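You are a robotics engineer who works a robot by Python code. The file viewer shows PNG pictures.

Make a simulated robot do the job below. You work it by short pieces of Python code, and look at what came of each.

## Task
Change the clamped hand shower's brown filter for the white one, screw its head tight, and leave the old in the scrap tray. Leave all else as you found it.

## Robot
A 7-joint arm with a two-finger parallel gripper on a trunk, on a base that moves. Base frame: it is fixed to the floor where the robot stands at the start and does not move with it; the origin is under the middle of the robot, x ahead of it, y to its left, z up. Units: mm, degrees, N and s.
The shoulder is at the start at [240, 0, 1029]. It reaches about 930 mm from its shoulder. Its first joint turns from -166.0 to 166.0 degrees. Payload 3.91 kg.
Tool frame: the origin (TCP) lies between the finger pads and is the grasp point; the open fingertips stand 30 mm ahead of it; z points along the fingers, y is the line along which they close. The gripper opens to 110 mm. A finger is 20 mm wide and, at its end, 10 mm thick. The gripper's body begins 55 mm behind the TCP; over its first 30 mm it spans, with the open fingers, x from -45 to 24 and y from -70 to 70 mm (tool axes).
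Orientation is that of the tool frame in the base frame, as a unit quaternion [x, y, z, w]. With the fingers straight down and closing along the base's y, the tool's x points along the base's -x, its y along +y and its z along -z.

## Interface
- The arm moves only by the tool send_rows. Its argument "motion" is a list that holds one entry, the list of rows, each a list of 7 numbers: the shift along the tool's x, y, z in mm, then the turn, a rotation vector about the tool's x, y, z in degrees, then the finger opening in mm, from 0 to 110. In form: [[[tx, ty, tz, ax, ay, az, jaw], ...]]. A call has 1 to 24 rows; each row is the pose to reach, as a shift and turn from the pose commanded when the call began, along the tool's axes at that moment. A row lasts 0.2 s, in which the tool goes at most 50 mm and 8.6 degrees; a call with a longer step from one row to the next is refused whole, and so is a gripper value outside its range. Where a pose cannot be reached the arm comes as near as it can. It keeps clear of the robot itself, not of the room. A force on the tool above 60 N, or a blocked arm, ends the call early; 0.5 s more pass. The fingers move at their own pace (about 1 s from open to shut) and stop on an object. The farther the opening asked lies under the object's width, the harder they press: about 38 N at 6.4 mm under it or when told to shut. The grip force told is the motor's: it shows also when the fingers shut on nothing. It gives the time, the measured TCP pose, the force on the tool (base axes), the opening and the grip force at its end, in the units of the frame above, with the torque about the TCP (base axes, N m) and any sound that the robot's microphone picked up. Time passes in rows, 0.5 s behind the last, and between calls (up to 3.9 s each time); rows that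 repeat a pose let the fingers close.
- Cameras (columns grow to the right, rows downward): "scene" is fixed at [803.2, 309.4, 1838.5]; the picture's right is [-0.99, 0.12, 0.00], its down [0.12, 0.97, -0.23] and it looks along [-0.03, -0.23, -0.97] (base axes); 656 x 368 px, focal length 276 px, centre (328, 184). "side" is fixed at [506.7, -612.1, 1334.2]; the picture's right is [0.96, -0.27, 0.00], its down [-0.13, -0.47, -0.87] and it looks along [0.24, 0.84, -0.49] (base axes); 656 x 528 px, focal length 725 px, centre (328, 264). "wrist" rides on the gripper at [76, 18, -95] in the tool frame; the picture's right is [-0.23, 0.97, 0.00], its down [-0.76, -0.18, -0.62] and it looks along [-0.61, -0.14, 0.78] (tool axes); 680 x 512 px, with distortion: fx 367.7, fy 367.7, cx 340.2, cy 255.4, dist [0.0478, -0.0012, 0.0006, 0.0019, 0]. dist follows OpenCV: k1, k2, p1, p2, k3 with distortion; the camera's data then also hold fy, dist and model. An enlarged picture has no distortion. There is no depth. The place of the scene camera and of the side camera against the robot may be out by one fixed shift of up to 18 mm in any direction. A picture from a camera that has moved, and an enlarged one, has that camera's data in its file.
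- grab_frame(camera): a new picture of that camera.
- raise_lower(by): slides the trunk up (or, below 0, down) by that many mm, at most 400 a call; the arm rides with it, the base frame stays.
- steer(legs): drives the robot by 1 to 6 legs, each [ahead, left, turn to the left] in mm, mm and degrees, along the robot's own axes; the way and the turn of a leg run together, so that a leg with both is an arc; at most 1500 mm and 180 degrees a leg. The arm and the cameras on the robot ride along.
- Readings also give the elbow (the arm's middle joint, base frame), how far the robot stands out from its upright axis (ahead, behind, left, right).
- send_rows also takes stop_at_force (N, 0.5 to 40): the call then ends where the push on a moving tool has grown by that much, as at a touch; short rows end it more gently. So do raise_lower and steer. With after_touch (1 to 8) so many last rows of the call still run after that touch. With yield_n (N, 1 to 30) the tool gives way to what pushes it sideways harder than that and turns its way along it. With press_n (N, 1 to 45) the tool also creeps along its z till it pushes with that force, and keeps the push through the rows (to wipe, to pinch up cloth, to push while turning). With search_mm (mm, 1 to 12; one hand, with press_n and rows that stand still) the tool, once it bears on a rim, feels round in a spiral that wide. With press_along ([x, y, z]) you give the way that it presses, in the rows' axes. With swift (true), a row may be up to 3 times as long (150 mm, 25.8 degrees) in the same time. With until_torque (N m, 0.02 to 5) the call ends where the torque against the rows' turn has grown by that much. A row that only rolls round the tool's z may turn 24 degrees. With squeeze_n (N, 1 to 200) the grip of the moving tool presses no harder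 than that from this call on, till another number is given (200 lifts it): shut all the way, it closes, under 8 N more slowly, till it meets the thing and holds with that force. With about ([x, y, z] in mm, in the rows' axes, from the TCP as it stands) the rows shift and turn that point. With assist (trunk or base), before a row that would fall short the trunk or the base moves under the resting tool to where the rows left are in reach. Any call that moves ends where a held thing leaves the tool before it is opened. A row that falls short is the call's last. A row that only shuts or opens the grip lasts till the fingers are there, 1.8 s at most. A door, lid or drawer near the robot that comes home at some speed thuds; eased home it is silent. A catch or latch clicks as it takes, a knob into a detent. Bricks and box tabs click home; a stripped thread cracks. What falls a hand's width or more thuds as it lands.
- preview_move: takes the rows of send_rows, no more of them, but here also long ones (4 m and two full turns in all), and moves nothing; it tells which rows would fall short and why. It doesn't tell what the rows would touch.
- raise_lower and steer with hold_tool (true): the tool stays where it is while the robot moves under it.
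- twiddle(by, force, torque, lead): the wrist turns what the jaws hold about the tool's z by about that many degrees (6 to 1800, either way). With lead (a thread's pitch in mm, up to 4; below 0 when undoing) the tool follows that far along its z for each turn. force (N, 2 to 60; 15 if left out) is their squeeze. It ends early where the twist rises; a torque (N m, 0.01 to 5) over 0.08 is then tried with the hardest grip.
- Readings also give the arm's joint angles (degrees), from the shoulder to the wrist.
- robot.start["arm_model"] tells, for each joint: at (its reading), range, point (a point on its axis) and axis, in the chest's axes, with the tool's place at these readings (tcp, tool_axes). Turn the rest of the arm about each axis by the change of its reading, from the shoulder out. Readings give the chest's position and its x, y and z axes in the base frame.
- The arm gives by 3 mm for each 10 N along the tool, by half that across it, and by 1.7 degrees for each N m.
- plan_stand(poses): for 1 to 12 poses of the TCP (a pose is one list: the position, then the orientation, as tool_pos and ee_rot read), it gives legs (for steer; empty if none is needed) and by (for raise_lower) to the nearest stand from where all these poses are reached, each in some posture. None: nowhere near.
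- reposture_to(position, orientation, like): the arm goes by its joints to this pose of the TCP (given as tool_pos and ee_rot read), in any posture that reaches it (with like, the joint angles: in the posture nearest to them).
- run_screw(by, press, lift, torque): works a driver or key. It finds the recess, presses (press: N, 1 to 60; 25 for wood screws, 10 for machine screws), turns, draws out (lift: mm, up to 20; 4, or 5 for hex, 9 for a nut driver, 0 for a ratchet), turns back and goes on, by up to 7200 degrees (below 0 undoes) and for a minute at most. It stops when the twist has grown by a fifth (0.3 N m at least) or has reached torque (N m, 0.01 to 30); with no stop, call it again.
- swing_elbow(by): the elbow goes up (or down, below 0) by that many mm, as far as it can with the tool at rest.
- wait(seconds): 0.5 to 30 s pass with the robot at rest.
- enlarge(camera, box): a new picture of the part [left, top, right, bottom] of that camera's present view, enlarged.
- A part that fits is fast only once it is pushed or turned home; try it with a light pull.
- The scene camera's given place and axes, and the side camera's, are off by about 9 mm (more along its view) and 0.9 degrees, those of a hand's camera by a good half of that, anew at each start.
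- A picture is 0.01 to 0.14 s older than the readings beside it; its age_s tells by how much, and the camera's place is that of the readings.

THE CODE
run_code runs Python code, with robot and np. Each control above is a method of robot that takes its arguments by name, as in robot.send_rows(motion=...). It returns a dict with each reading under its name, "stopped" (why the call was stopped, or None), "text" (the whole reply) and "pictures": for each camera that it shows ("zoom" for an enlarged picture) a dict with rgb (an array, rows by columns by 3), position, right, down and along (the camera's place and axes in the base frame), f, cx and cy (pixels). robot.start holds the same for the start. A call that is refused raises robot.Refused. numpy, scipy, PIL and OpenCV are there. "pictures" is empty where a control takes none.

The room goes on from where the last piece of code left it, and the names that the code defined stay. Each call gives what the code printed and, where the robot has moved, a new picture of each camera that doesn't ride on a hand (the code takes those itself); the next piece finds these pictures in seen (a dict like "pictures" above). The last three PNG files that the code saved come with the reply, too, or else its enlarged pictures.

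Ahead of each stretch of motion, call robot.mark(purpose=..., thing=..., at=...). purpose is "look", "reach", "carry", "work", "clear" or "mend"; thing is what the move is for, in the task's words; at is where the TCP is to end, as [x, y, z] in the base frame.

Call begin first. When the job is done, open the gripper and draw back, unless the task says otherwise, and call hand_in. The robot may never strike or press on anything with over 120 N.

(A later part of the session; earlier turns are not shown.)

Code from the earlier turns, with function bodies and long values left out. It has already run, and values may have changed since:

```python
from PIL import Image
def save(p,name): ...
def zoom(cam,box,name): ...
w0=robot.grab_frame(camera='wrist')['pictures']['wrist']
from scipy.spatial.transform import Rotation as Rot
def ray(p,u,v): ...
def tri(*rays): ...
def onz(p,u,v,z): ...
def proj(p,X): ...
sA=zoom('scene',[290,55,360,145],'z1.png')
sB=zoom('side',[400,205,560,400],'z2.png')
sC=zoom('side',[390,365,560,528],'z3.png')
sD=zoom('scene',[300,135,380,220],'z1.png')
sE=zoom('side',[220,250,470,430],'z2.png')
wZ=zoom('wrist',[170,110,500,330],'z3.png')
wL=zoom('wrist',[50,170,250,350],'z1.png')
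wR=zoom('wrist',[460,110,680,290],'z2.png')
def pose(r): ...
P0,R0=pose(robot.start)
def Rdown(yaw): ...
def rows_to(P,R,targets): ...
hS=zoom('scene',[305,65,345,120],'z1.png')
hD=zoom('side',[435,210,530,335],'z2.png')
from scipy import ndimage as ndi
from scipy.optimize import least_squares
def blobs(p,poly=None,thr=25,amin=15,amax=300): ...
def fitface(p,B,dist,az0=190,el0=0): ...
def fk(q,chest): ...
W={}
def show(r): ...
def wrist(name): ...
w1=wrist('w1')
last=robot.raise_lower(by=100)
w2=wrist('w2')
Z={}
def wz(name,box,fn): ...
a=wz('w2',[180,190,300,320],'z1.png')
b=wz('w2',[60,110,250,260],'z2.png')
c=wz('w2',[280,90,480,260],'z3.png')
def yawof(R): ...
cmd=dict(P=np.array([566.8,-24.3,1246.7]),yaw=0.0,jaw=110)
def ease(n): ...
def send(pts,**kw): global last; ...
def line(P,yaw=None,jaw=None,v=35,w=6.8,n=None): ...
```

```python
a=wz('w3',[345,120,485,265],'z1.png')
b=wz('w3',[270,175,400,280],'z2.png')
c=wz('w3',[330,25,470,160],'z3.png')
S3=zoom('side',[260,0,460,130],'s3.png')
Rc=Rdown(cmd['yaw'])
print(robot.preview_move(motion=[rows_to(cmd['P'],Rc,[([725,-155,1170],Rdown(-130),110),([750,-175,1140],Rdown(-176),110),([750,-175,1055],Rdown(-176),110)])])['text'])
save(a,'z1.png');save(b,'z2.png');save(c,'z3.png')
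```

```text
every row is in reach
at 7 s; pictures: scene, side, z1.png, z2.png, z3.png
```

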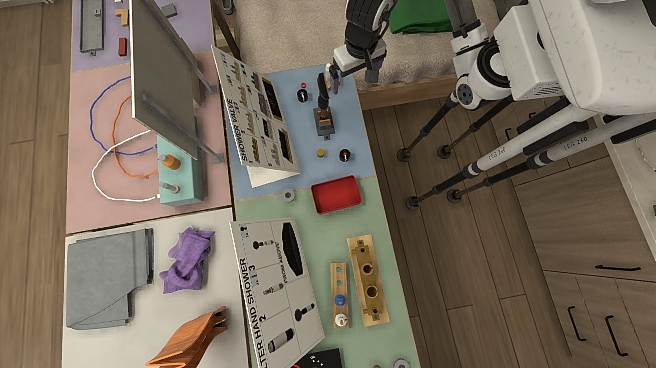

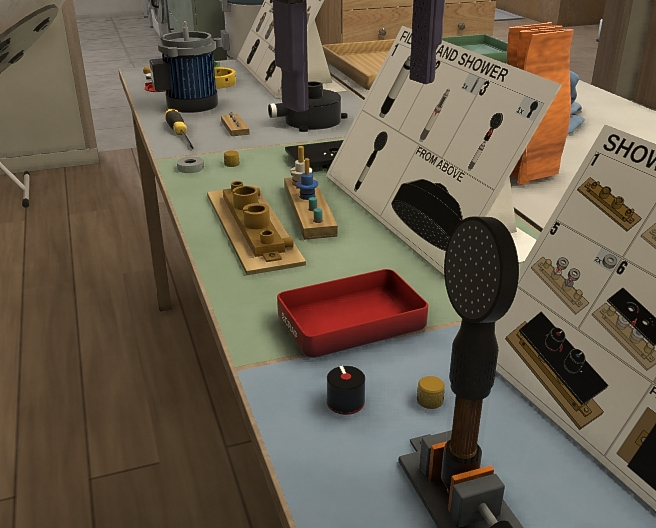

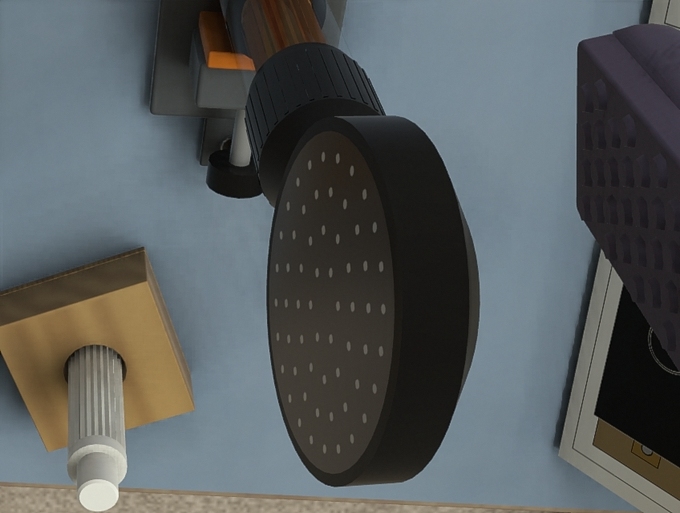

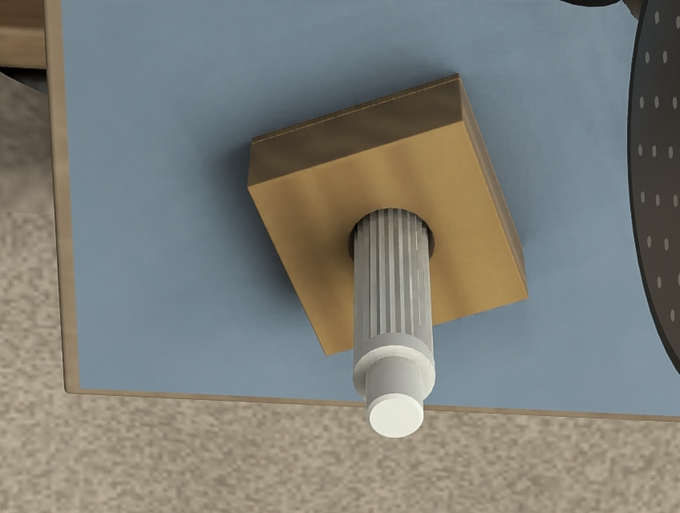

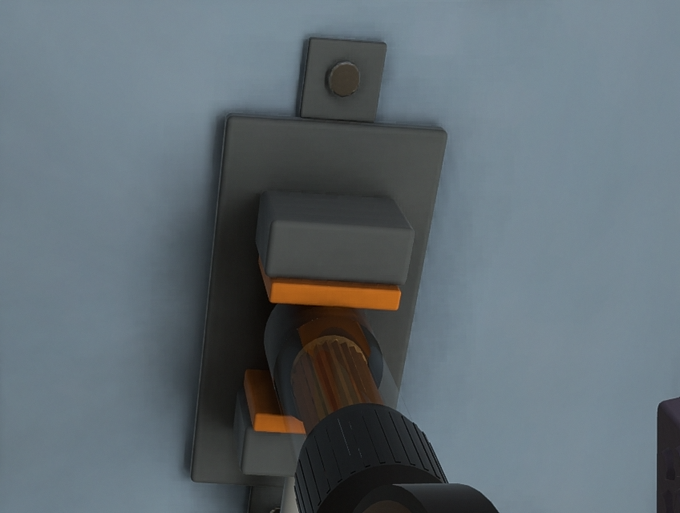

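```python
print(tri(ray(Z['w2'][0],319,352),ray(Z['w3'][0],324,305)), tri(ray(Z['w2'][1],263,382),ray(Z['w3'][1],396,415)))
robot.mark(purpose='reach',thing="hand shower's head",at=[750,-175,1055])
send(line([748,-175,1152],-176.5))
print(last['text'])
w4=wrist('w4')
```

```text
(array([ 743.52, -188.8 , 1026.06]), [2.3, 2.3]) (array([ 714.68, -365.42,  887.16]), [2.7, 2.7])
{'stopped': None, 'time': 10.4, 'tool_pos': [746.6, -173.9, 1151.0], 'ft_force': [-0.5, 0.0, 0.3], 'torque': [0.03, 0.03, 0.0], 'opening': 110.1, 'grasp_force': 0.0, 'joint angles': [71.0, 115.1, -74.2, 103.7, -61.6, 98.2, 35.0], 'elbow': [450.0, -368.9, 1290.0], 'chest position': [213.1, -74.7, 1129.3]}
yaw -176.56 z [ -0.23  -0.12 -57.3 ]
time: 10.4
tool_pos: [746.6, -173.9, 1151.0]
ee_rot: [1.0, 0.03, -0.002, 0.001]
ft_force: [-0.5, 0.0, 0.3]
torque: [0.03, 0.03, 0.0]
opening: 110.1
grasp_force: 0.0
joint angles: [71.0, 115.1, -74.2, 103.7, -61.6, 98.2, 35.0]
elbow: [450.0, -368.9, 1290.0]
joints allow a turn about the tool's z of: [20.0, -210.0]
trunk travel left (down, up): [-644.0, 38.0]
robot x, y, heading: [73.5, -76.0, -0.0]
stands out: [775.0, 340.0, 340.0, 370.0]
chest position: [213.1, -74.7, 1129.3]
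chest axes: [[1.0, 0.0, 0.0], [0.0, 1.0, -0.0001], [0.0, 0.0001, 1.0]]
at 10 s; pictures: scene, side, w4.png
```

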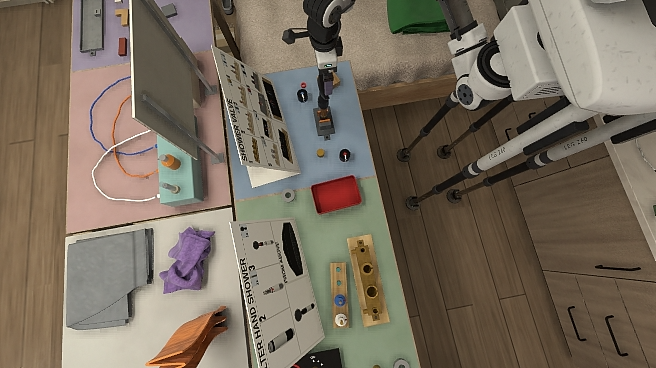

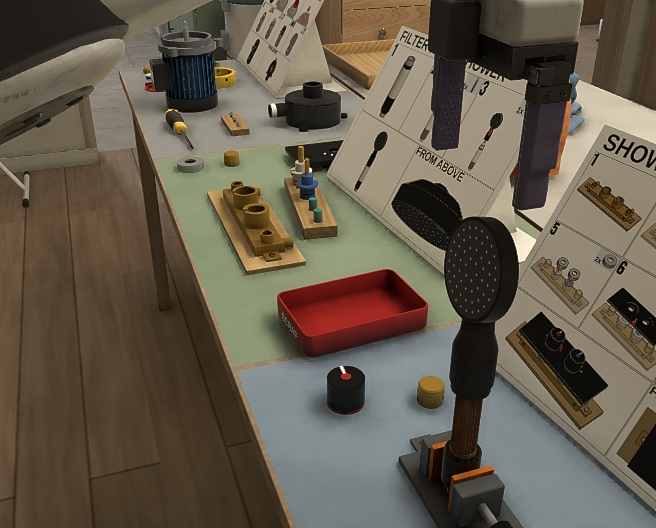

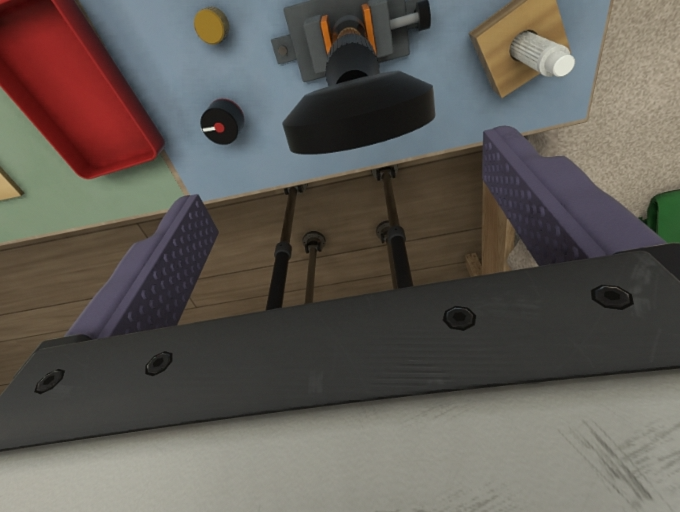

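```python
a=wz('w4',[260,0,450,160],'z1.png')
b=wz('w4',[450,0,620,140],'z2.png')
c=wz('w4',[130,0,320,210],'z3.png')
S4=zoom('side',[400,100,570,240],'s4.png')
save(a,'z1.png');save(b,'z2.png');save(c,'z3.png')
```

```text
at 10 s; pictures: z1.png, z2.png, z3.png
```

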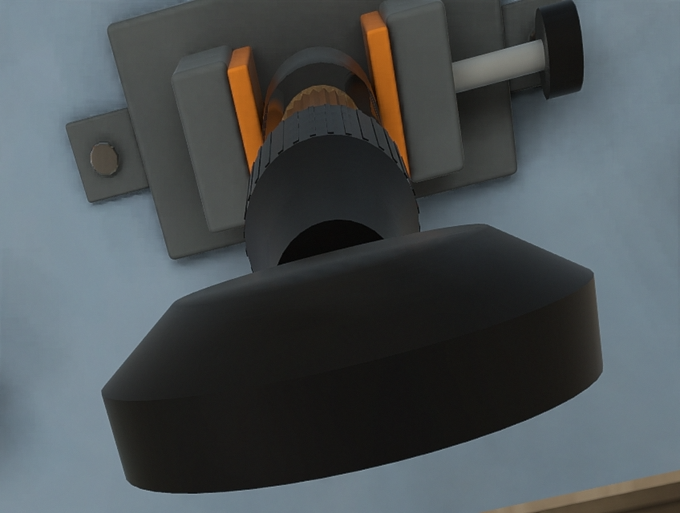

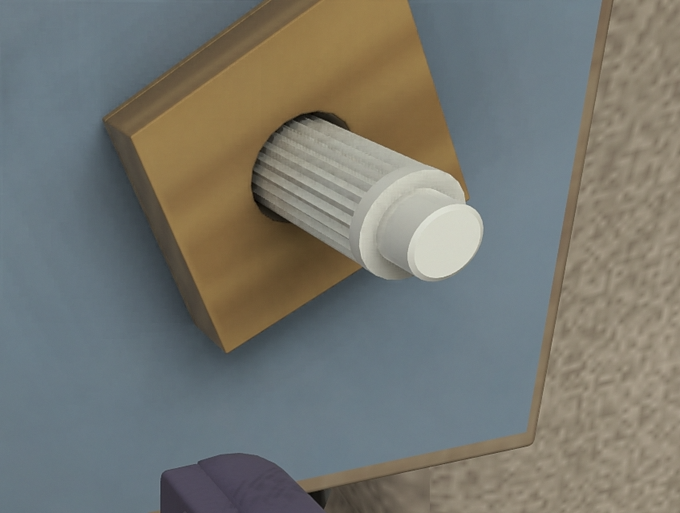

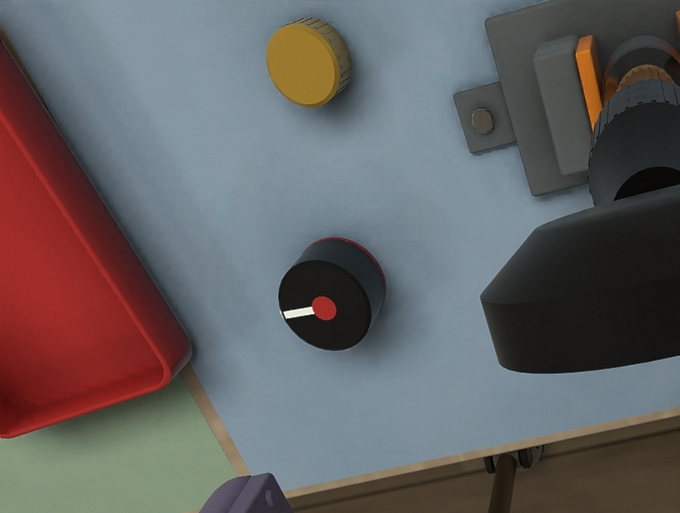

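```python
def cen(p,u,v,tol=30):
    im=np.asarray(p['rgb']).astype(float); c=im[int(v)-1:int(v)+2,int(u)-1:int(u)+2].reshape(-1,3).mean(0)
    m=np.linalg.norm(im-c,axis=2)<tol; lab,_=ndi.label(m); i=lab[int(v),int(u)]
    vv,uu=ndi.center_of_mass(lab==i); 
    if np.hypot(uu-u,vv-v)>3: print('cen far',u,v,uu,vv); return (u,v)
    return (uu,vv)
B2=blobs(Z['w2'][0],lambda u,v: 195<u<440 and 255<v<470,thr=25,amin=12)
g=np.asarray(Z['w3'][0]['rgb']).astype(float).mean(2)
def blobs2(p,poly,thr=20,amin=8,amax=200,bgmax=90):
    g=np.asarray(p['rgb']).astype(float).mean(2); bg=ndi.median_filter(g,17)
    lab,n=ndi.label(((g-bg)>thr)&(bg<bgmax)); out=[]
    for i in range(1,n+1):
        if amin<=(lab==i).sum()<=amax:
            v,u=ndi.center_of_mass((g-bg)*(lab==i))
            if poly(u,v): out.append((u,v))
    return np.array(out)
B3=blobs2(Z['w3'][0],lambda u,v:((u-331)/60)**2+((v-303)/160)**2<1)
print(len(B2),len(B3))
f2=fitface(Z['w2'][0],B2,440,el0=10); f3=fitface(Z['w3'][0],B3,320,el0=10); print(f2,f3)
obs=[]  # (feature, viewname, pic, u, v, sigma_px)
def O(f,vn,p,u,v,s=1.2,auto=False):
    if auto: u,v=cen(p,u,v)
    obs.append((f,vn,p,u,v,s))
O('red','scene',sD,349.5,81.5,auto=True);O('red','side',sE,331,359,auto=True);O('red','w0',wZ,305,268,auto=True);O('red','w1',w1,362,165,auto=True);O('red','w2',Z['w2'][2],278,130,auto=True);O('red','w4',Z['w4'][2],324,308,auto=True)
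O('yel','scene',sD,243.5,74.5);O('yel','side',sE,554.5,378.5);O('yel','w0',wZ,309,360);O('yel','w2',Z['w2'][2],268.5,295.5);O('yel','w4',Z['w4'][2],301,64.5)
O('blue','scene',hS,175,190,auto=True);O('blue','w0',wL,426,431,auto=True);O('blue','w2',Z['w2'][0],264,211,auto=True)
O('white','scene',sA,343,41,auto=True);O('white','w1',w1,96,269);O('white','w2',Z['w2'][1],263,382,auto=True);O('white','w3',Z['w3'][1],396,416);O('white','w4',Z['w4'][1],446.5,242)
O('screw','scene',sD,273,10);O('screw','w0',wZ,216,329);O('screw','w2',Z['w2'][2],136,250);O('screw','w3',Z['w3'][2],343,79);O('screw','w4',Z['w4'][0],103,159)
O('blkA','w2',Z['w2'][1],321,181);O('blkA','w3',Z['w3'][1],249,187);O('blkA','w4',Z['w4'][1],226,352);O('blkA','scene',hS,431,106)
O('blkB','w2',Z['w2'][1],234,270);O('blkB','w3',Z['w3'][1],327,356);O('blkB','w0',wL,136,295)
O('blkC','w3',Z['w3'][1],463,120);O('blkC','w4',Z['w4'][1],131,137);O('blkC','scene',hS,348,154)
O('mat','w2',Z['w2'][1],57,97);O('mat','w3',Z['w3'][1],79,389);O('mat','w4',Z['w4'][1],527,432);O('mat','scene',sA,426,22)
O('bluecorner','scene',sD,479.5,174.5);O('bluecorner','side',sE,45,346);O('bluecorner','w0',wZ,405,59);O('bluecorner','w1',w1,425,40);O('bluecorner','w2',w2,411,24)
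O('face','side',hD,279.08,251.72);O('face','w2',Z['w2'][0],*f2[0][2:4]);O('face','w3',Z['w3'][0],*f3[0][2:4])
O('trayfl','scene',sD,234,341,2.5);O('trayfl','side',sE,445,78,4);O('trayfl','w0',wZ,636,357,2.5)
O('vise1','side',sC,81,297,3);O('vise1','w2',Z['w2'][2],92,196,2);O('vise1','w3',Z['w3'][2],227,115,3);O('vise1','w4',Z['w4'][0],170,259,2);O('vise1','w0',wZ,181,295,2)
Image.fromarray(np.clip((np.asarray(S3['rgb'])/255.)**0.6*255,0,255).astype(np.uint8)).save('s3.png')
Image.fromarray(np.clip((np.asarray(S4['rgb'])/255.)**0.6*255,0,255).astype(np.uint8)).save('s4.png')
def corr(p,x):
    M=np.stack([p['right'],p['down'],p['along']],1); U,_,Vt=np.linalg.svd(M); M=U@Vt
    q=dict(p); q['position']=np.array(p['position'])+M@x[:3]
    M2=M@Rot.from_rotvec(np.radians(x[3:6])).as_matrix()
    q['right'],q['down'],q['along']=M2.T; return q
def bundle(verbose=True):
    fs=sorted({o[0] for o in obs}); vs=sorted({o[1] for o in obs if o[1][0]=='w'})
    X0=[tri(*[ray(o[2],o[3],o[4]) for o in obs if o[0]==f])[0] for f in fs]
    x0=np.r_[np.zeros(18+6*len(vs)),np.ravel(X0)]
    def cam(x,vn,p):
        if vn=='scene': return corr(p,x[6:12])
        if vn=='side': return corr(p,x[12:18])
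        i=vs.index(vn); return corr(p,x[:6]+x[18+6*i:24+6*i])
    def res(x):
        X=x[18+6*len(vs):].reshape(-1,3); r=[]
        for f,vn,p,u,v,s in obs: r+=list((proj(cam(x,vn,p),X[fs.index(f)])[0]-[u,v])/s)
        r+=list(x[:6]/[4,4,4,.5,.5,.5])+list(x[6:18]/([14,14,16,.8,.8,.8]*2))+list(x[18:18+6*len(vs)]/([.4,.4,.4,.06,.06,.06]*len(vs)))
        return np.array(r)
    s=least_squares(res,x0); x=s.x; cov=np.linalg.inv(s.jac.T@s.jac); sd=np.sqrt(np.diag(cov))
    global CAL,FX
    CAL=dict(wrist=x[:6],scene=x[6:12],side=x[12:18]); 
    for i,v in enumerate(vs): CAL[v]=x[:6]+x[18+6*i:24+6*i]
    FX=dict(zip(fs,x[18+6*len(vs):].reshape(-1,3)))
    if verbose:
        for k in CAL: print(k,CAL[k])
        print('sd wrist',sd[:6])
        for f,e in zip(fs,sd[18+6*len(vs):].reshape(-1,3)): print(f,FX[f],e)
        r=s.fun[:2*len(obs)].reshape(-1,2); print('rms',np.sqrt((r**2).mean()),[(o[0],o[1],rr) for o,rr in zip(obs,r) if np.abs(rr).max()>1.8])
bundle()
```

```text
61 60
(array([184.36,   9.43, 315.99, 354.85,   8.83,  17.51,  26.3 ,  34.55]), array([ 742.16, -190.51, 1029.86]), np.float64(1.093594563874217)) (array([183.42,  10.  , 323.43, 305.02,   8.9 ,  17.68,  26.57,  34.58]), array([ 743.39, -186.76, 1025.1 ]), np.float64(0.04288851414569998))
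wrist [ 1.62  5.68  2.54 -0.32 -0.16  0.09]
scene [ 5.46 -3.46 11.44 -0.6  -0.1   0.17]
side [-5.22 14.99 -4.85 -0.35  0.57  0.5 ]
w0 [ 1.55  5.69  2.57 -0.31 -0.17  0.1 ]
w1 [ 1.66  5.71  2.52 -0.32 -0.15  0.08]
w2 [ 1.61  5.55  2.48 -0.3  -0.17  0.07]
w3 [ 1.77  5.93  2.41 -0.34 -0.13  0.12]
w4 [ 1.51  5.57  2.77 -0.32 -0.19  0.1 ]
sd wrist [1.02 2.49 3.02 0.1  0.16 0.19]
blkA [ 667.51 -339.18  824.57] [1.   1.14 4.41]
blkB [ 698.06 -402.4   823.73] [1.32 1.77 4.56]
blkC [ 728.74 -308.76  825.53] [0.97 1.1  4.49]
blue [ 829.   -300.96  827.3 ] [1.44 1.5  4.57]
bluecorner [586.69  62.81 792.76] [0.95 0.93 4.48]
face [ 741.2  -185.95 1042.82] [0.88 0.93 4.05]
mat [ 613.99 -448.92  795.89] [1.42 1.68 4.55]
red [692.63 -26.37 829.24] [0.64 0.64 4.28]
screw [ 749.47 -113.28  800.13] [0.65 0.65 4.41]
trayfl [822.48 185.83 826.42] [2.17 2.04 4.94]
vise1 [ 715.65 -127.42  799.06] [0.66 0.67 4.45]
white [ 713.75 -355.47  909.99] [1.09 1.2  4.17]
yel [784.08 -49.03 815.02] [0.82 0.84 4.36]
rms 1.0380291315633081 [('white', 'scene', array([ 2.29, -0.41])), ('blkA', 'scene', array([ 2.28, -1.51])), ('blkC', 'scene', array([-6.88,  4.5 ])), ('mat', 'scene', array([ 2.03, -0.51]))]
at 10 s; pictures: s3.png, s4.png
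```

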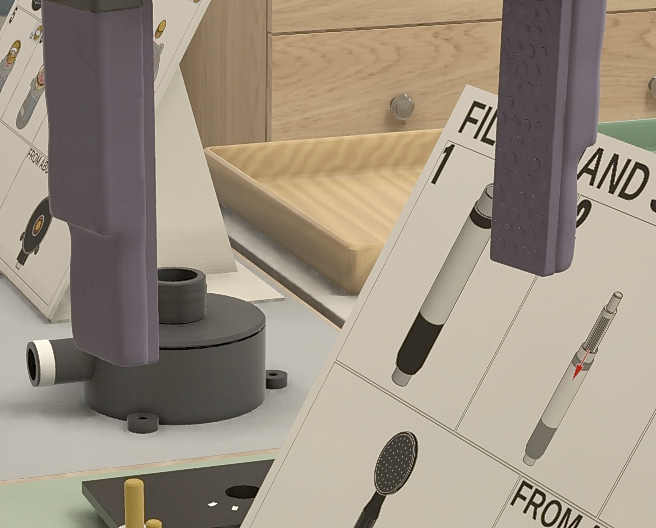

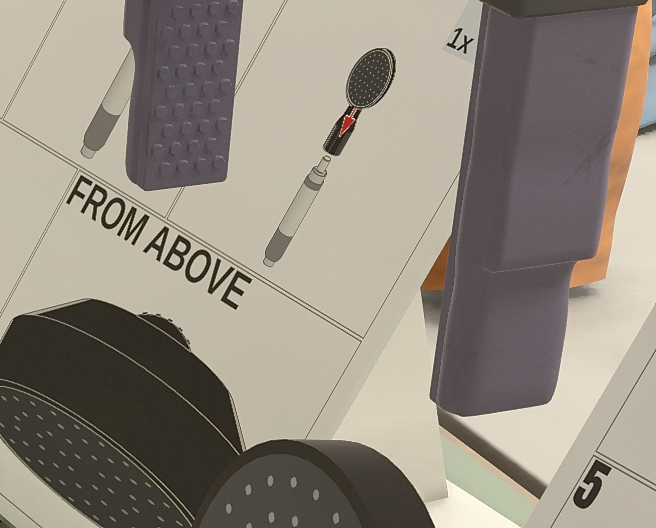

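```python
obs=[o for o in obs if not (o[0]=='blkC' and o[1]=='scene') and not (o[0]=='face' and o[1]=='w2')]
best=min(((fitface(Z['w2'][0],np.delete(B2,i,0),440,el0=10),i) for i in range(len(B2))),key=lambda t:t[0][2]); f2=best[0]; print(f2)
O('face','w2',Z['w2'][0],*f2[0][2:4])
CT=np.array([74.7,17.3,-96.0])
Mct=R0.inv().as_matrix()@np.stack([w0['right'],w0['down'],w0['along']],1)
def toolpose(name):
    v=W[name]; return (v['P']+(v['p']['position']-v['R'].apply(CT)))/2, v['R']
for k,v in W.items(): print(k,v['R'].inv().apply(v['p']['position']-v['P']),toolpose(k)[0])
known=[]
Pw=w0['position']-R0.apply(CT)
for p,uv,t in ((wL,(528,178),(-10,-55,30)),(wL,(469,68),(10,-55,30)),(wR,(123,196),(-10,55,30)),(wR,(123,59),(10,55,30))):
    known.append(('w0',p,uv,Pw+R0.apply(t),4))
for nm,p,uv,t in (('w3',S3,(491,259),(10,55,30)),('w3',S3,(546,277),(-10,55,30)),('w3',S3,(159,362),(-10,-55,30)),('w4',S4,(146,191),(-10,-55,30)),('w4',S4,(228,182),(10,-55,30)),('w4',S4,(429,399),(-10,55,30))):
    P,R=toolpose(nm); known.append(('side',p,uv,P+R.apply(t),2.5))
for vn,p,uv,X,s in known: print(vn,uv,proj(corr(p,CAL[vn]),X))
def bundle(verbose=True):
    fs=sorted({o[0] for o in obs}); vs=sorted({o[1] for o in obs if o[1][0]=='w'})
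    X0=[tri(*[ray(o[2],o[3],o[4]) for o in obs if o[0]==f])[0] for f in fs]
    x0=np.r_[np.zeros(18+6*len(vs)),np.ravel(X0)]
    def cam(x,vn,p):
        if vn=='scene': return corr(p,x[6:12])
        if vn=='side': return corr(p,x[12:18])
        i=vs.index(vn); return corr(p,x[:6]+x[18+6*i:24+6*i])
    def res(x):
        X=x[18+6*len(vs):].reshape(-1,3); r=[]
        for f,vn,p,u,v,s in obs: r+=list((proj(cam(x,vn,p),X[fs.index(f)])[0]-[u,v])/s)
        for vn,p,uv,Xk,s in known: r+=list((proj(cam(x,vn,p),Xk)[0]-uv)/s)
        r+=list(x[:6]/[4,4,4,.5,.5,.5])+list(x[6:18]/([14,14,16,.8,.8,.8]*2))+list(x[18:18+6*len(vs)]/([.5,.5,.5,.07,.07,.07]*len(vs)))
        return np.array(r)
    s=least_squares(res,x0); x=s.x; cov=np.linalg.inv(s.jac.T@s.jac); sd=np.sqrt(np.diag(cov))
    global CAL,FX
    CAL=dict(wrist=x[:6],scene=x[6:12],side=x[12:18]); 
    for i,v in enumerate(vs): CAL[v]=x[:6]+x[18+6*i:24+6*i]
    FX=dict(zip(fs,x[18+6*len(vs):].reshape(-1,3)))
    if verbose:
        for k in CAL: print(k,CAL[k])
        print('sd wrist',sd[:6])
        for f,e in zip(fs,sd[18+6*len(vs):].reshape(-1,3)): print(f,FX[f],e)
        r=s.fun[:2*len(obs)].reshape(-1,2); print('rms',np.sqrt((r**2).mean()),[(o[0],o[1],rr) for o,rr in zip(obs,r) if np.abs(rr).max()>1.8])
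        print('known',s.fun[2*len(obs):2*len(obs)+2*len(known)])
bundle()
```

```text
(array([183.37,  10.21, 315.37, 355.54,   8.72,  17.3 ,  25.98,  33.8 ]), array([ 742.24, -190.7 , 1030.02]), np.float64(0.036404332447963136))
w0 [ 74.6  17.7 -96.7] [ 493.05   51.5  1147.15]
w1 [ 74.4  16.2 -95.6] [ 566.35  -24.65 1146.4 ]
w2 [ 75.1  15.7 -95.4] [ 566.8  -24.4 1246.6]
w3 [ 74.8   17.49 -95.59] [ 674.57 -109.72 1199.09]
w4 [ 76.72  18.94 -96.18] [ 747.66 -174.66 1151.09]
w0 (528, 178) [[525.7  193.31]]
w0 (469, 68) [[463.11  79.34]]
w0 (123, 196) [[127.25 210.51]]
w0 (123, 59) [[128.13  67.16]]
side (491, 259) [[481.1  243.07]]
side (546, 277) [[537.26 260.85]]
side (159, 362) [[160.76 345.34]]
side (146, 191) [[140.87 173.68]]
side (228, 182) [[225.19 162.62]]
side (429, 399) [[426.03 376.54]]
wrist [ 1.45  7.67  0.36 -0.32 -0.12 -0.03]
scene [ 5.25 -0.66 13.46 -0.32 -0.02  0.27]
side [-3.05 10.91 -4.06 -0.41  0.33  0.17]
w0 [ 1.43  7.71  0.44 -0.34 -0.16 -0.03]
w1 [ 1.51  7.69  0.32 -0.32 -0.1  -0.05]
w2 [ 1.56  7.49  0.35 -0.29 -0.12 -0.03]
w3 [ 1.63  7.88  0.12 -0.31 -0.07  0.01]
w4 [ 1.14  7.71  0.59 -0.35 -0.13 -0.06]
sd wrist [0.55 0.55 0.67 0.1  0.1  0.13]
blkA [ 667.67 -338.41  828.66] [0.74 0.91 1.71]
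blkB [ 698.32 -400.99  828.42] [0.99 1.55 2.15]
blkC [ 729.33 -307.89  828.51] [0.74 0.9  1.93]
blue [ 826.71 -298.26  834.51] [1.22 1.29 2.09]
bluecorner [586.3   62.24 796.77] [0.72 0.72 1.67]
face [ 740.76 -184.98 1047.2 ] [0.39 0.49 0.48]
mat [ 614.58 -448.12  799.8 ] [0.99 1.39 2.05]
red [692.08 -26.31 833.78] [0.57 0.57 1.32]
screw [ 748.99 -112.8   804.72] [0.58 0.58 1.63]
trayfl [820.35 184.91 831.6 ] [1.9  1.7  2.67]
vise1 [ 715.44 -126.95  803.83] [0.63 0.64 1.63]
white [ 714.01 -354.61  913.72] [0.77 0.89 1.26]
yel [783.23 -48.72 820.05] [0.67 0.71 1.46]
rms 0.40447807763019733 []
known [ 0.75  0.35  0.24 -0.53 -0.16  0.74  0.02 -0.55 -1.81 -0.49 -1.41 -0.29  1.88 -0.44 -0.16  0.38  0.93 -0.35 -0.12  0.56]
at 10 s; pictures: none, as the robot has not moved
```

```python
def edge(p,u,v,du=1,dv=0,rng=6):
    im=np.asarray(p['rgb']).astype(float); t=np.arange(-rng,rng+.01,.25)
    prof=np.stack([sum(ndi.map_coordinates(im[...,c],[v+t*dv+k*du,u+t*du-k*dv],order=1) for k in (-1,0,1)) for c in range(3)],1)
    g=np.linalg.norm(ndi.gaussian_filter1d(prof,3,axis=0,order=1),axis=1); i=np.argmax(g)
    return u+t[i]*du,v+t[i]*dv
def fitcyl(pts,x0):
    rs=[ray(corr(p,CAL[vn]),*edge(p,u,v)) for vn,p,u,v in pts]
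    def res(x): return [abs(d[0]*(x[1]-o[1])-d[1]*(x[0]-o[0]))/np.hypot(d[0],d[1])-x[2] for o,d in rs]
    s=least_squares(res,x0); return s.x,s.fun
print(fitcyl([('side',sB,250,410),('side',sB,247,455),('side',sB,377,415),('side',sB,372,465),('w2',Z['w2'][0],347,160),('w2',Z['w2'][0],337,182),('w2',Z['w2'][0],455,190),('w2',Z['w2'][0],450,210),('w3',Z['w3'][2],296,475),('w3',Z['w3'][2],439,460),('w3',Z['w3'][0],250,135),('w3',Z['w3'][0],375,92),('w4',Z['w4'][0],250,180),('w4',Z['w4'][0],405,168),('scene',hS,279,255),('scene',hS,353,255)],[750,-185,19]))
print('filter',fitcyl([('side',sC,262,130),('side',sC,250,230),('side',sC,350,130),('side',sC,337,235),('w2',Z['w2'][0],395,90),('w2',Z['w2'][0],456,100),('w3',Z['w3'][2],297,400),('w3',Z['w3'][2],376,385),('scene',hS,299,315),('scene',hS,340,315)],[750,-185,12]))
def circ(c,r,n=(0,0,1),N=72):
    n=np.array(n,float);n/=np.linalg.norm(n);a=np.cross(n,[0.01,0.02,1]) if abs(n[2])<.9 else np.cross(n,[0,1,0]);a/=np.linalg.norm(a);b=np.cross(n,a)
    t=np.linspace(0,2*np.pi,N,endpoint=False)[:,None]; return np.array(c)+r*(np.cos(t)*a+np.sin(t)*b)
def overlay(p,vn,curves,fn,gamma=.6):
    im=np.ascontiguousarray(np.clip((np.asarray(p['rgb'])/255.)**gamma*255,0,255).astype(np.uint8)); q=corr(p,CAL[vn])
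    for c in curves:
        for u,v in proj(q,c):
            if 0<=u<im.shape[1]-1 and 0<=v<im.shape[0]-1: im[int(round(v)),int(round(u))]=(0,255,0); im[int(round(v))-1,int(round(u))]=(0,255,0)
    if fn: Image.fromarray(im).save(fn)
    return im
az,el=np.radians([183.4,10]); nf=np.array([np.cos(az)*np.cos(el),np.sin(az)*np.cos(el),np.sin(el)])
F=FX['face']
cur=[circ(F-nf*0.5,40,nf),circ(F-nf*16,40,nf)]+[circ([751,-184.5,z],19,) for z in (935,945,975)]
overlay(sB,'side',cur,'z1.png');overlay(Z['w4'][0],'w4',cur,'z2.png');_=overlay(Z['w3'][0],'w3',cur,'z3.png')
```

```text
(array([ 753.35, -184.89,   18.67]), array([ 0.53,  0.55, -0.45, -0.48,  0.  ,  0.  ,  0.29,  0.24, -1.14,  0.11,  0.18,  0.07, -1.43,  0.58,  0.86,  0.09]))
filter (array([ 753.22, -184.51,   12.02]), array([-0.39, -0.44, -0.54, -0.35, -0.46, -0.59,  0.58,  0.5 ,  0.93,  0.75]))
at 10 s; pictures: z1.png, z2.png, z3.png
```

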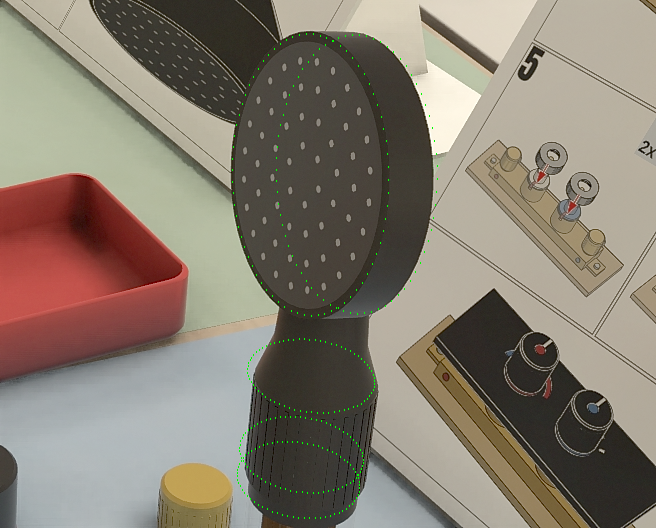

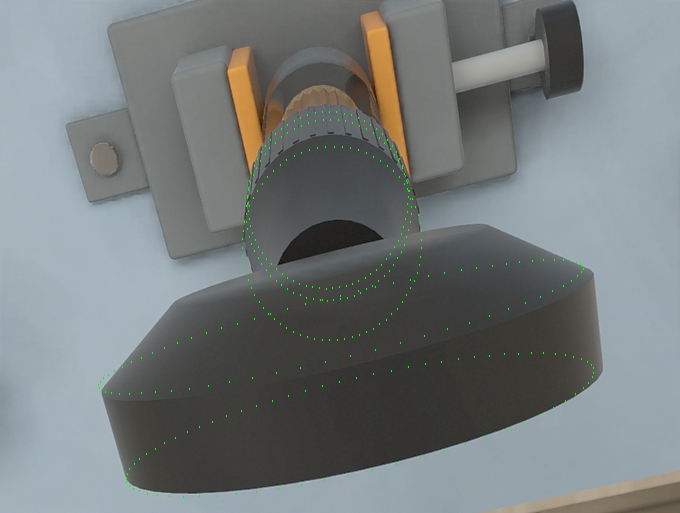

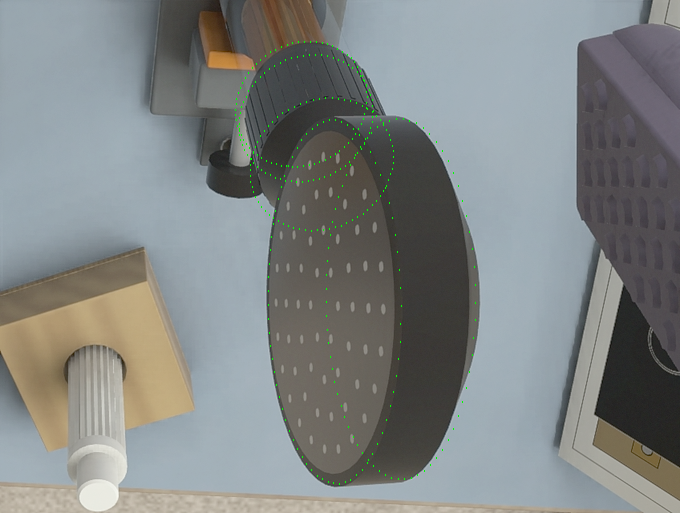

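```python
AX=np.array([753.3,-184.5])
robot.mark(purpose='reach',thing="hand shower's head",at=[753.3,-184.5,1049])
P1=cmd['P'].copy(); pts=[]
for s,sxy in zip([.08,.25,.48,.7,.88,.97,1],[.45,.9,1,1,1,1,1]):
    pts.append((np.r_[P1[:2]+(AX-P1[:2])*sxy,P1[2]+(1049-P1[2])*s],-176.6,110))
send(pts)
w5=wrist('w5')
cur=[circ(F-nf*0.5,40,nf),circ(F-nf*15,40,nf)]+[circ([*AX,z],18.7) for z in (938,975)]
CAL['w5']=CAL['wrist']
_=overlay(w5,'w5',cur,'w5.png')
print(toolpose('w5')[0])
```

```text
{'stopped': None, 'time': 12.1, 'tool_pos': [752.1, -183.6, 1048.1], 'ft_force': [-0.6, 0.2, 0.4], 'torque': [-0.01, -0.01, 0.01], 'opening': 110.1, 'grasp_force': 0.1, 'joint angles': [71.6, 108.2, -83.5, 110.4, -70.6, 89.7, 36.3], 'elbow': [451.9, -387.5, 1244.9], 'chest position': [213.1, -74.8, 1129.3]}
yaw -176.45 z [ -0.23  -0.12 -57.3 ]
[ 753.25 -184.13 1048.29]
at 12 s; pictures: scene, side, w5.png
```

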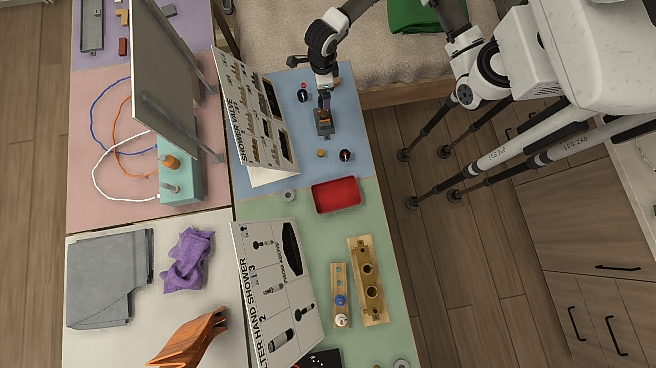

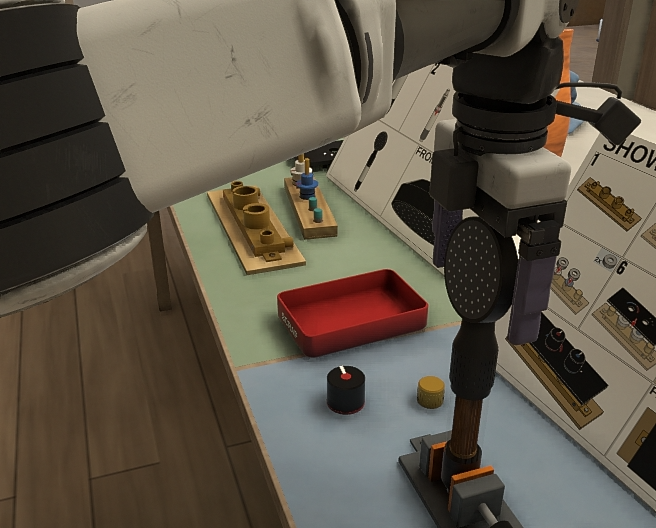

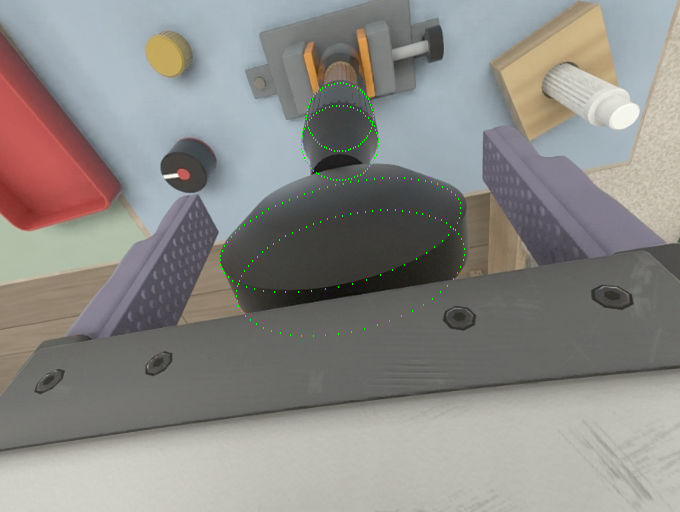

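```python
a=wz('w5',[260,20,420,180],'z1.png')
b=wz('w5',[480,0,660,160],'z2.png')
c=wz('w5',[120,20,300,200],'z3.png')
COLBOX=[430,345,520,430]
col0=zoom('side',COLBOX,'col0.png')
Rc=Rdown(cmd['yaw'])
print(robot.preview_move(motion=[[[0,0,0,0,0,-a_,0] for a_ in (45,90,135,180)]])['text'])
robot.mark(purpose='reach',thing="hand shower's head",at=[753.3,-184.5,1049])
send([(cmd['P'],cmd['yaw'],0)])
print(last['text'])
save(b,'z2.png');save(c,'z3.png');save(col0,'col0.png')
```

```text
every row is in reach
{'stopped': None, 'time': 13.4, 'tool_pos': [752.7, -184.4, 1049.9], 'ft_force': [-1.2, -3.0, -0.4], 'torque': [0.03, 0.02, 0.05], 'opening': 81.2, 'grasp_force': 37.6, 'joint angles': [71.6, 108.2, -83.5, 110.4, -70.7, 89.7, 36.3], 'elbow': [451.9, -387.5, 1244.9], 'chest position': [213.0, -75.1, 1129.3]}
yaw -176.56 z [ -0.23  -0.12 -57.3 ]
time: 13.4
tool_pos: [752.7, -184.4, 1049.9]
ee_rot: [1.0, 0.03, -0.002, 0.001]
ft_force: [-1.2, -3.0, -0.4]
mean force: [0.0, -1.58, 0.24]
torque: [0.03, 0.02, 0.05]
opening: 81.2
grasp_force: 37.6
joint angles: [71.6, 108.2, -83.5, 110.4, -70.7, 89.7, 36.3]
elbow: [451.9, -387.5, 1244.9]
joints allow a turn about the tool's z of: [90.0, -210.0]
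trunk travel left (down, up): [-644.0, 38.0]
robot x, y, heading: [73.5, -76.0, -0.0]
stands out: [780.0, 340.0, 340.0, 388.0]
chest position: [213.0, -75.1, 1129.3]
chest axes: [[1.0, -0.0001, 0.0], [0.0001, 1.0, 0.0003], [0.0, -0.0003, 1.0]]
at 13 s; pictures: scene, side, z2.png, z3.png, col0.png
```

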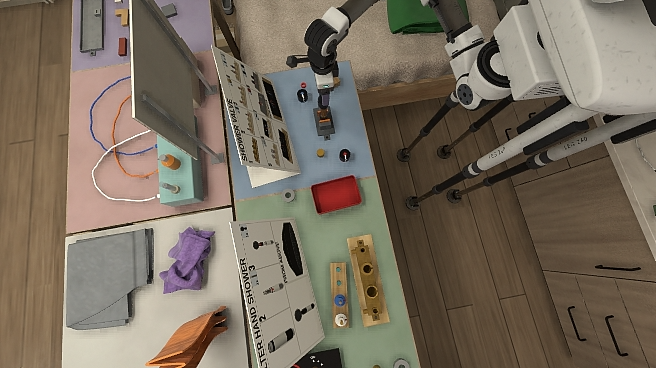

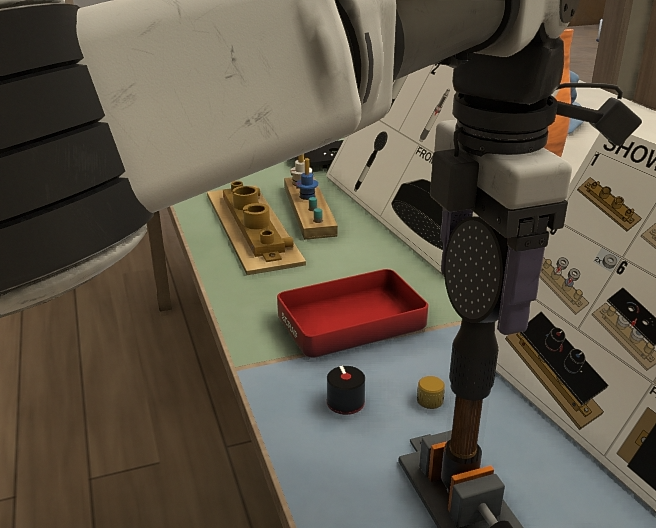

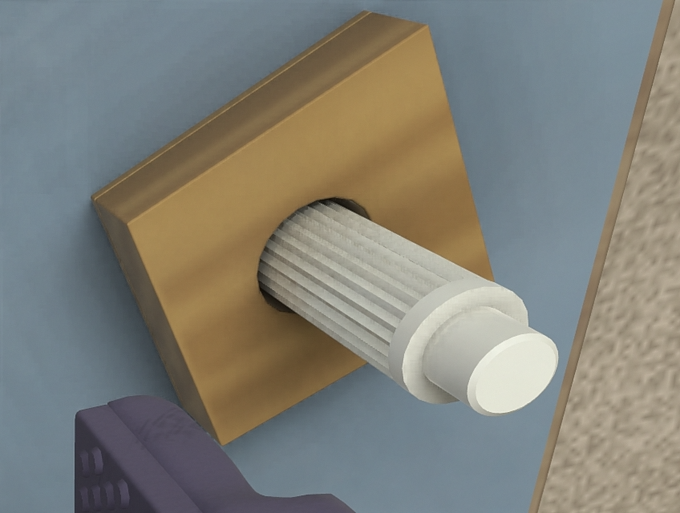

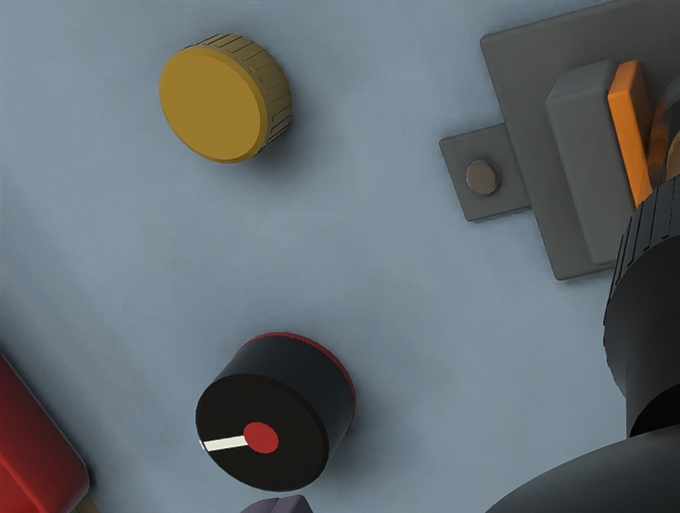

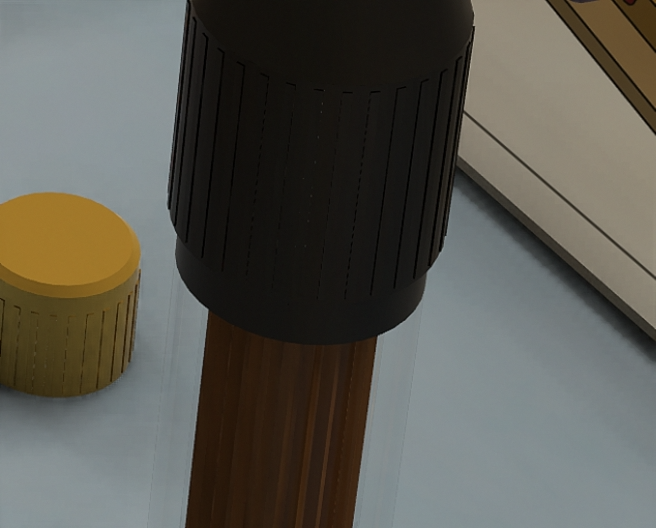

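```python
robot.mark(purpose='work',thing="hand shower's head",at=[753.3,-184.5,1050])
y0=cmd['yaw']
send([(cmd['P'],y0+a_,0) for a_ in (2,5,9)],until_torque=3.0)
print(last['text'])
w6=wrist('w6')
```

```text
{'stopped': None, 'time': 14.4, 'tool_pos': [752.7, -184.4, 1050.0], 'ft_force': [-0.5, -4.0, -0.6], 'torque': [-0.01, -0.01, -0.32], 'opening': 81.2, 'grasp_force': 37.8, 'joint angles': [71.5, 107.3, -82.9, 110.4, -71.3, 90.6, 28.5], 'elbow': [457.7, -391.6, 1240.1], 'chest position': [213.0, -75.0, 1129.4]}
yaw -168.41 z [ -0.1   -0.13 -57.3 ]
time: 14.4
tool_pos: [752.7, -184.4, 1050.0]
ee_rot: [0.995, 0.101, -0.001, 0.001]
ft_force: [-0.5, -4.0, -0.6]
torque: [-0.01, -0.01, -0.32]
opening: 81.2
grasp_force: 37.8
joint angles: [71.5, 107.3, -82.9, 110.4, -71.3, 90.6, 28.5]
elbow: [457.7, -391.6, 1240.1]
joints allow a turn about the tool's z of: [100.0, -200.0]
trunk travel left (down, up): [-644.0, 38.0]
robot x, y, heading: [73.5, -76.0, -0.0]
stands out: [780.0, 340.0, 340.0, 389.0]
chest position: [213.0, -75.0, 1129.4]
chest axes: [[1.0, 0.0, 0.0], [0.0, 1.0, 0.0002], [0.0, -0.0002, 1.0]]
at 14 s; pictures: scene, side, w6.png
```

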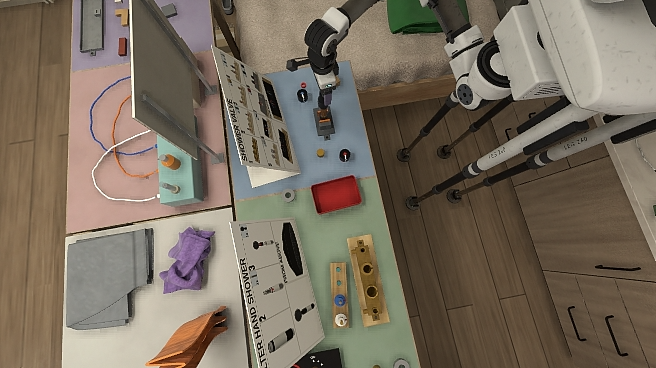

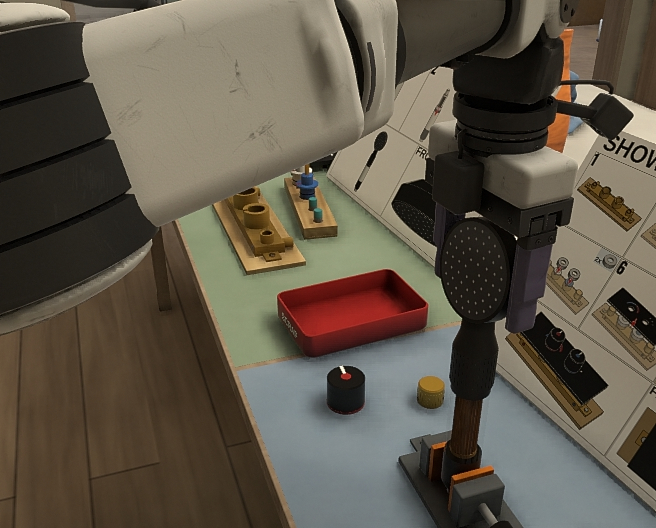

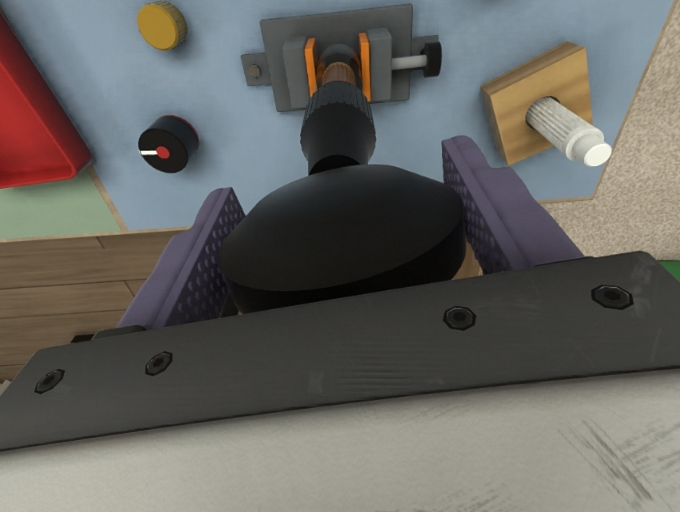

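```python
robot.mark(purpose='work',thing="hand shower's head",at=[753.3,-184.8,1050.3])
try:
    send(line([753.3,-184.8,1050.3],3.4,0,w=14),until_torque=2.0)
except robot.Refused as e:
    print('refused',e)
print(last['text'])
w7=wrist('w7')
col1=zoom('side',COLBOX,'col1.png')
```

```text
{'stopped': None, 'time': 17.3, 'tool_pos': [752.6, -183.0, 1049.6], 'ft_force': [2.2, -3.2, -1.2], 'torque': [0.03, 0.03, -0.05], 'opening': 81.2, 'grasp_force': 37.3, 'joint angles': [70.2, 98.8, -77.0, 110.5, -77.2, 98.7, -141.0], 'elbow': [464.8, -399.7, 1191.8], 'chest position': [213.4, -75.1, 1129.2]}
yaw 3.32 z [  0.11   0.12 -57.3 ]
time: 17.3
tool_pos: [752.6, -183.0, 1049.6]
ee_rot: [-0.029, 1.0, 0.001, 0.001]
ft_force: [2.2, -3.2, -1.2]
torque: [0.03, 0.03, -0.05]
opening: 81.2
grasp_force: 37.3
joint angles: [70.2, 98.8, -77.0, 110.5, -77.2, 98.7, -141.0]
elbow: [464.8, -399.7, 1191.8]
joints allow a turn about the tool's z of: [190.0, -30.0]
trunk travel left (down, up): [-644.0, 38.0]
robot x, y, heading: [73.5, -76.0, -0.0]
stands out: [730.0, 340.0, 340.0, 391.0]
chest position: [213.4, -75.1, 1129.2]
chest axes: [[1.0, 0.0, -0.0004], [0.0, 1.0, 0.0003], [0.0004, -0.0003, 1.0]]
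at 17 s; pictures: scene, side, w7.png, col1.png
```

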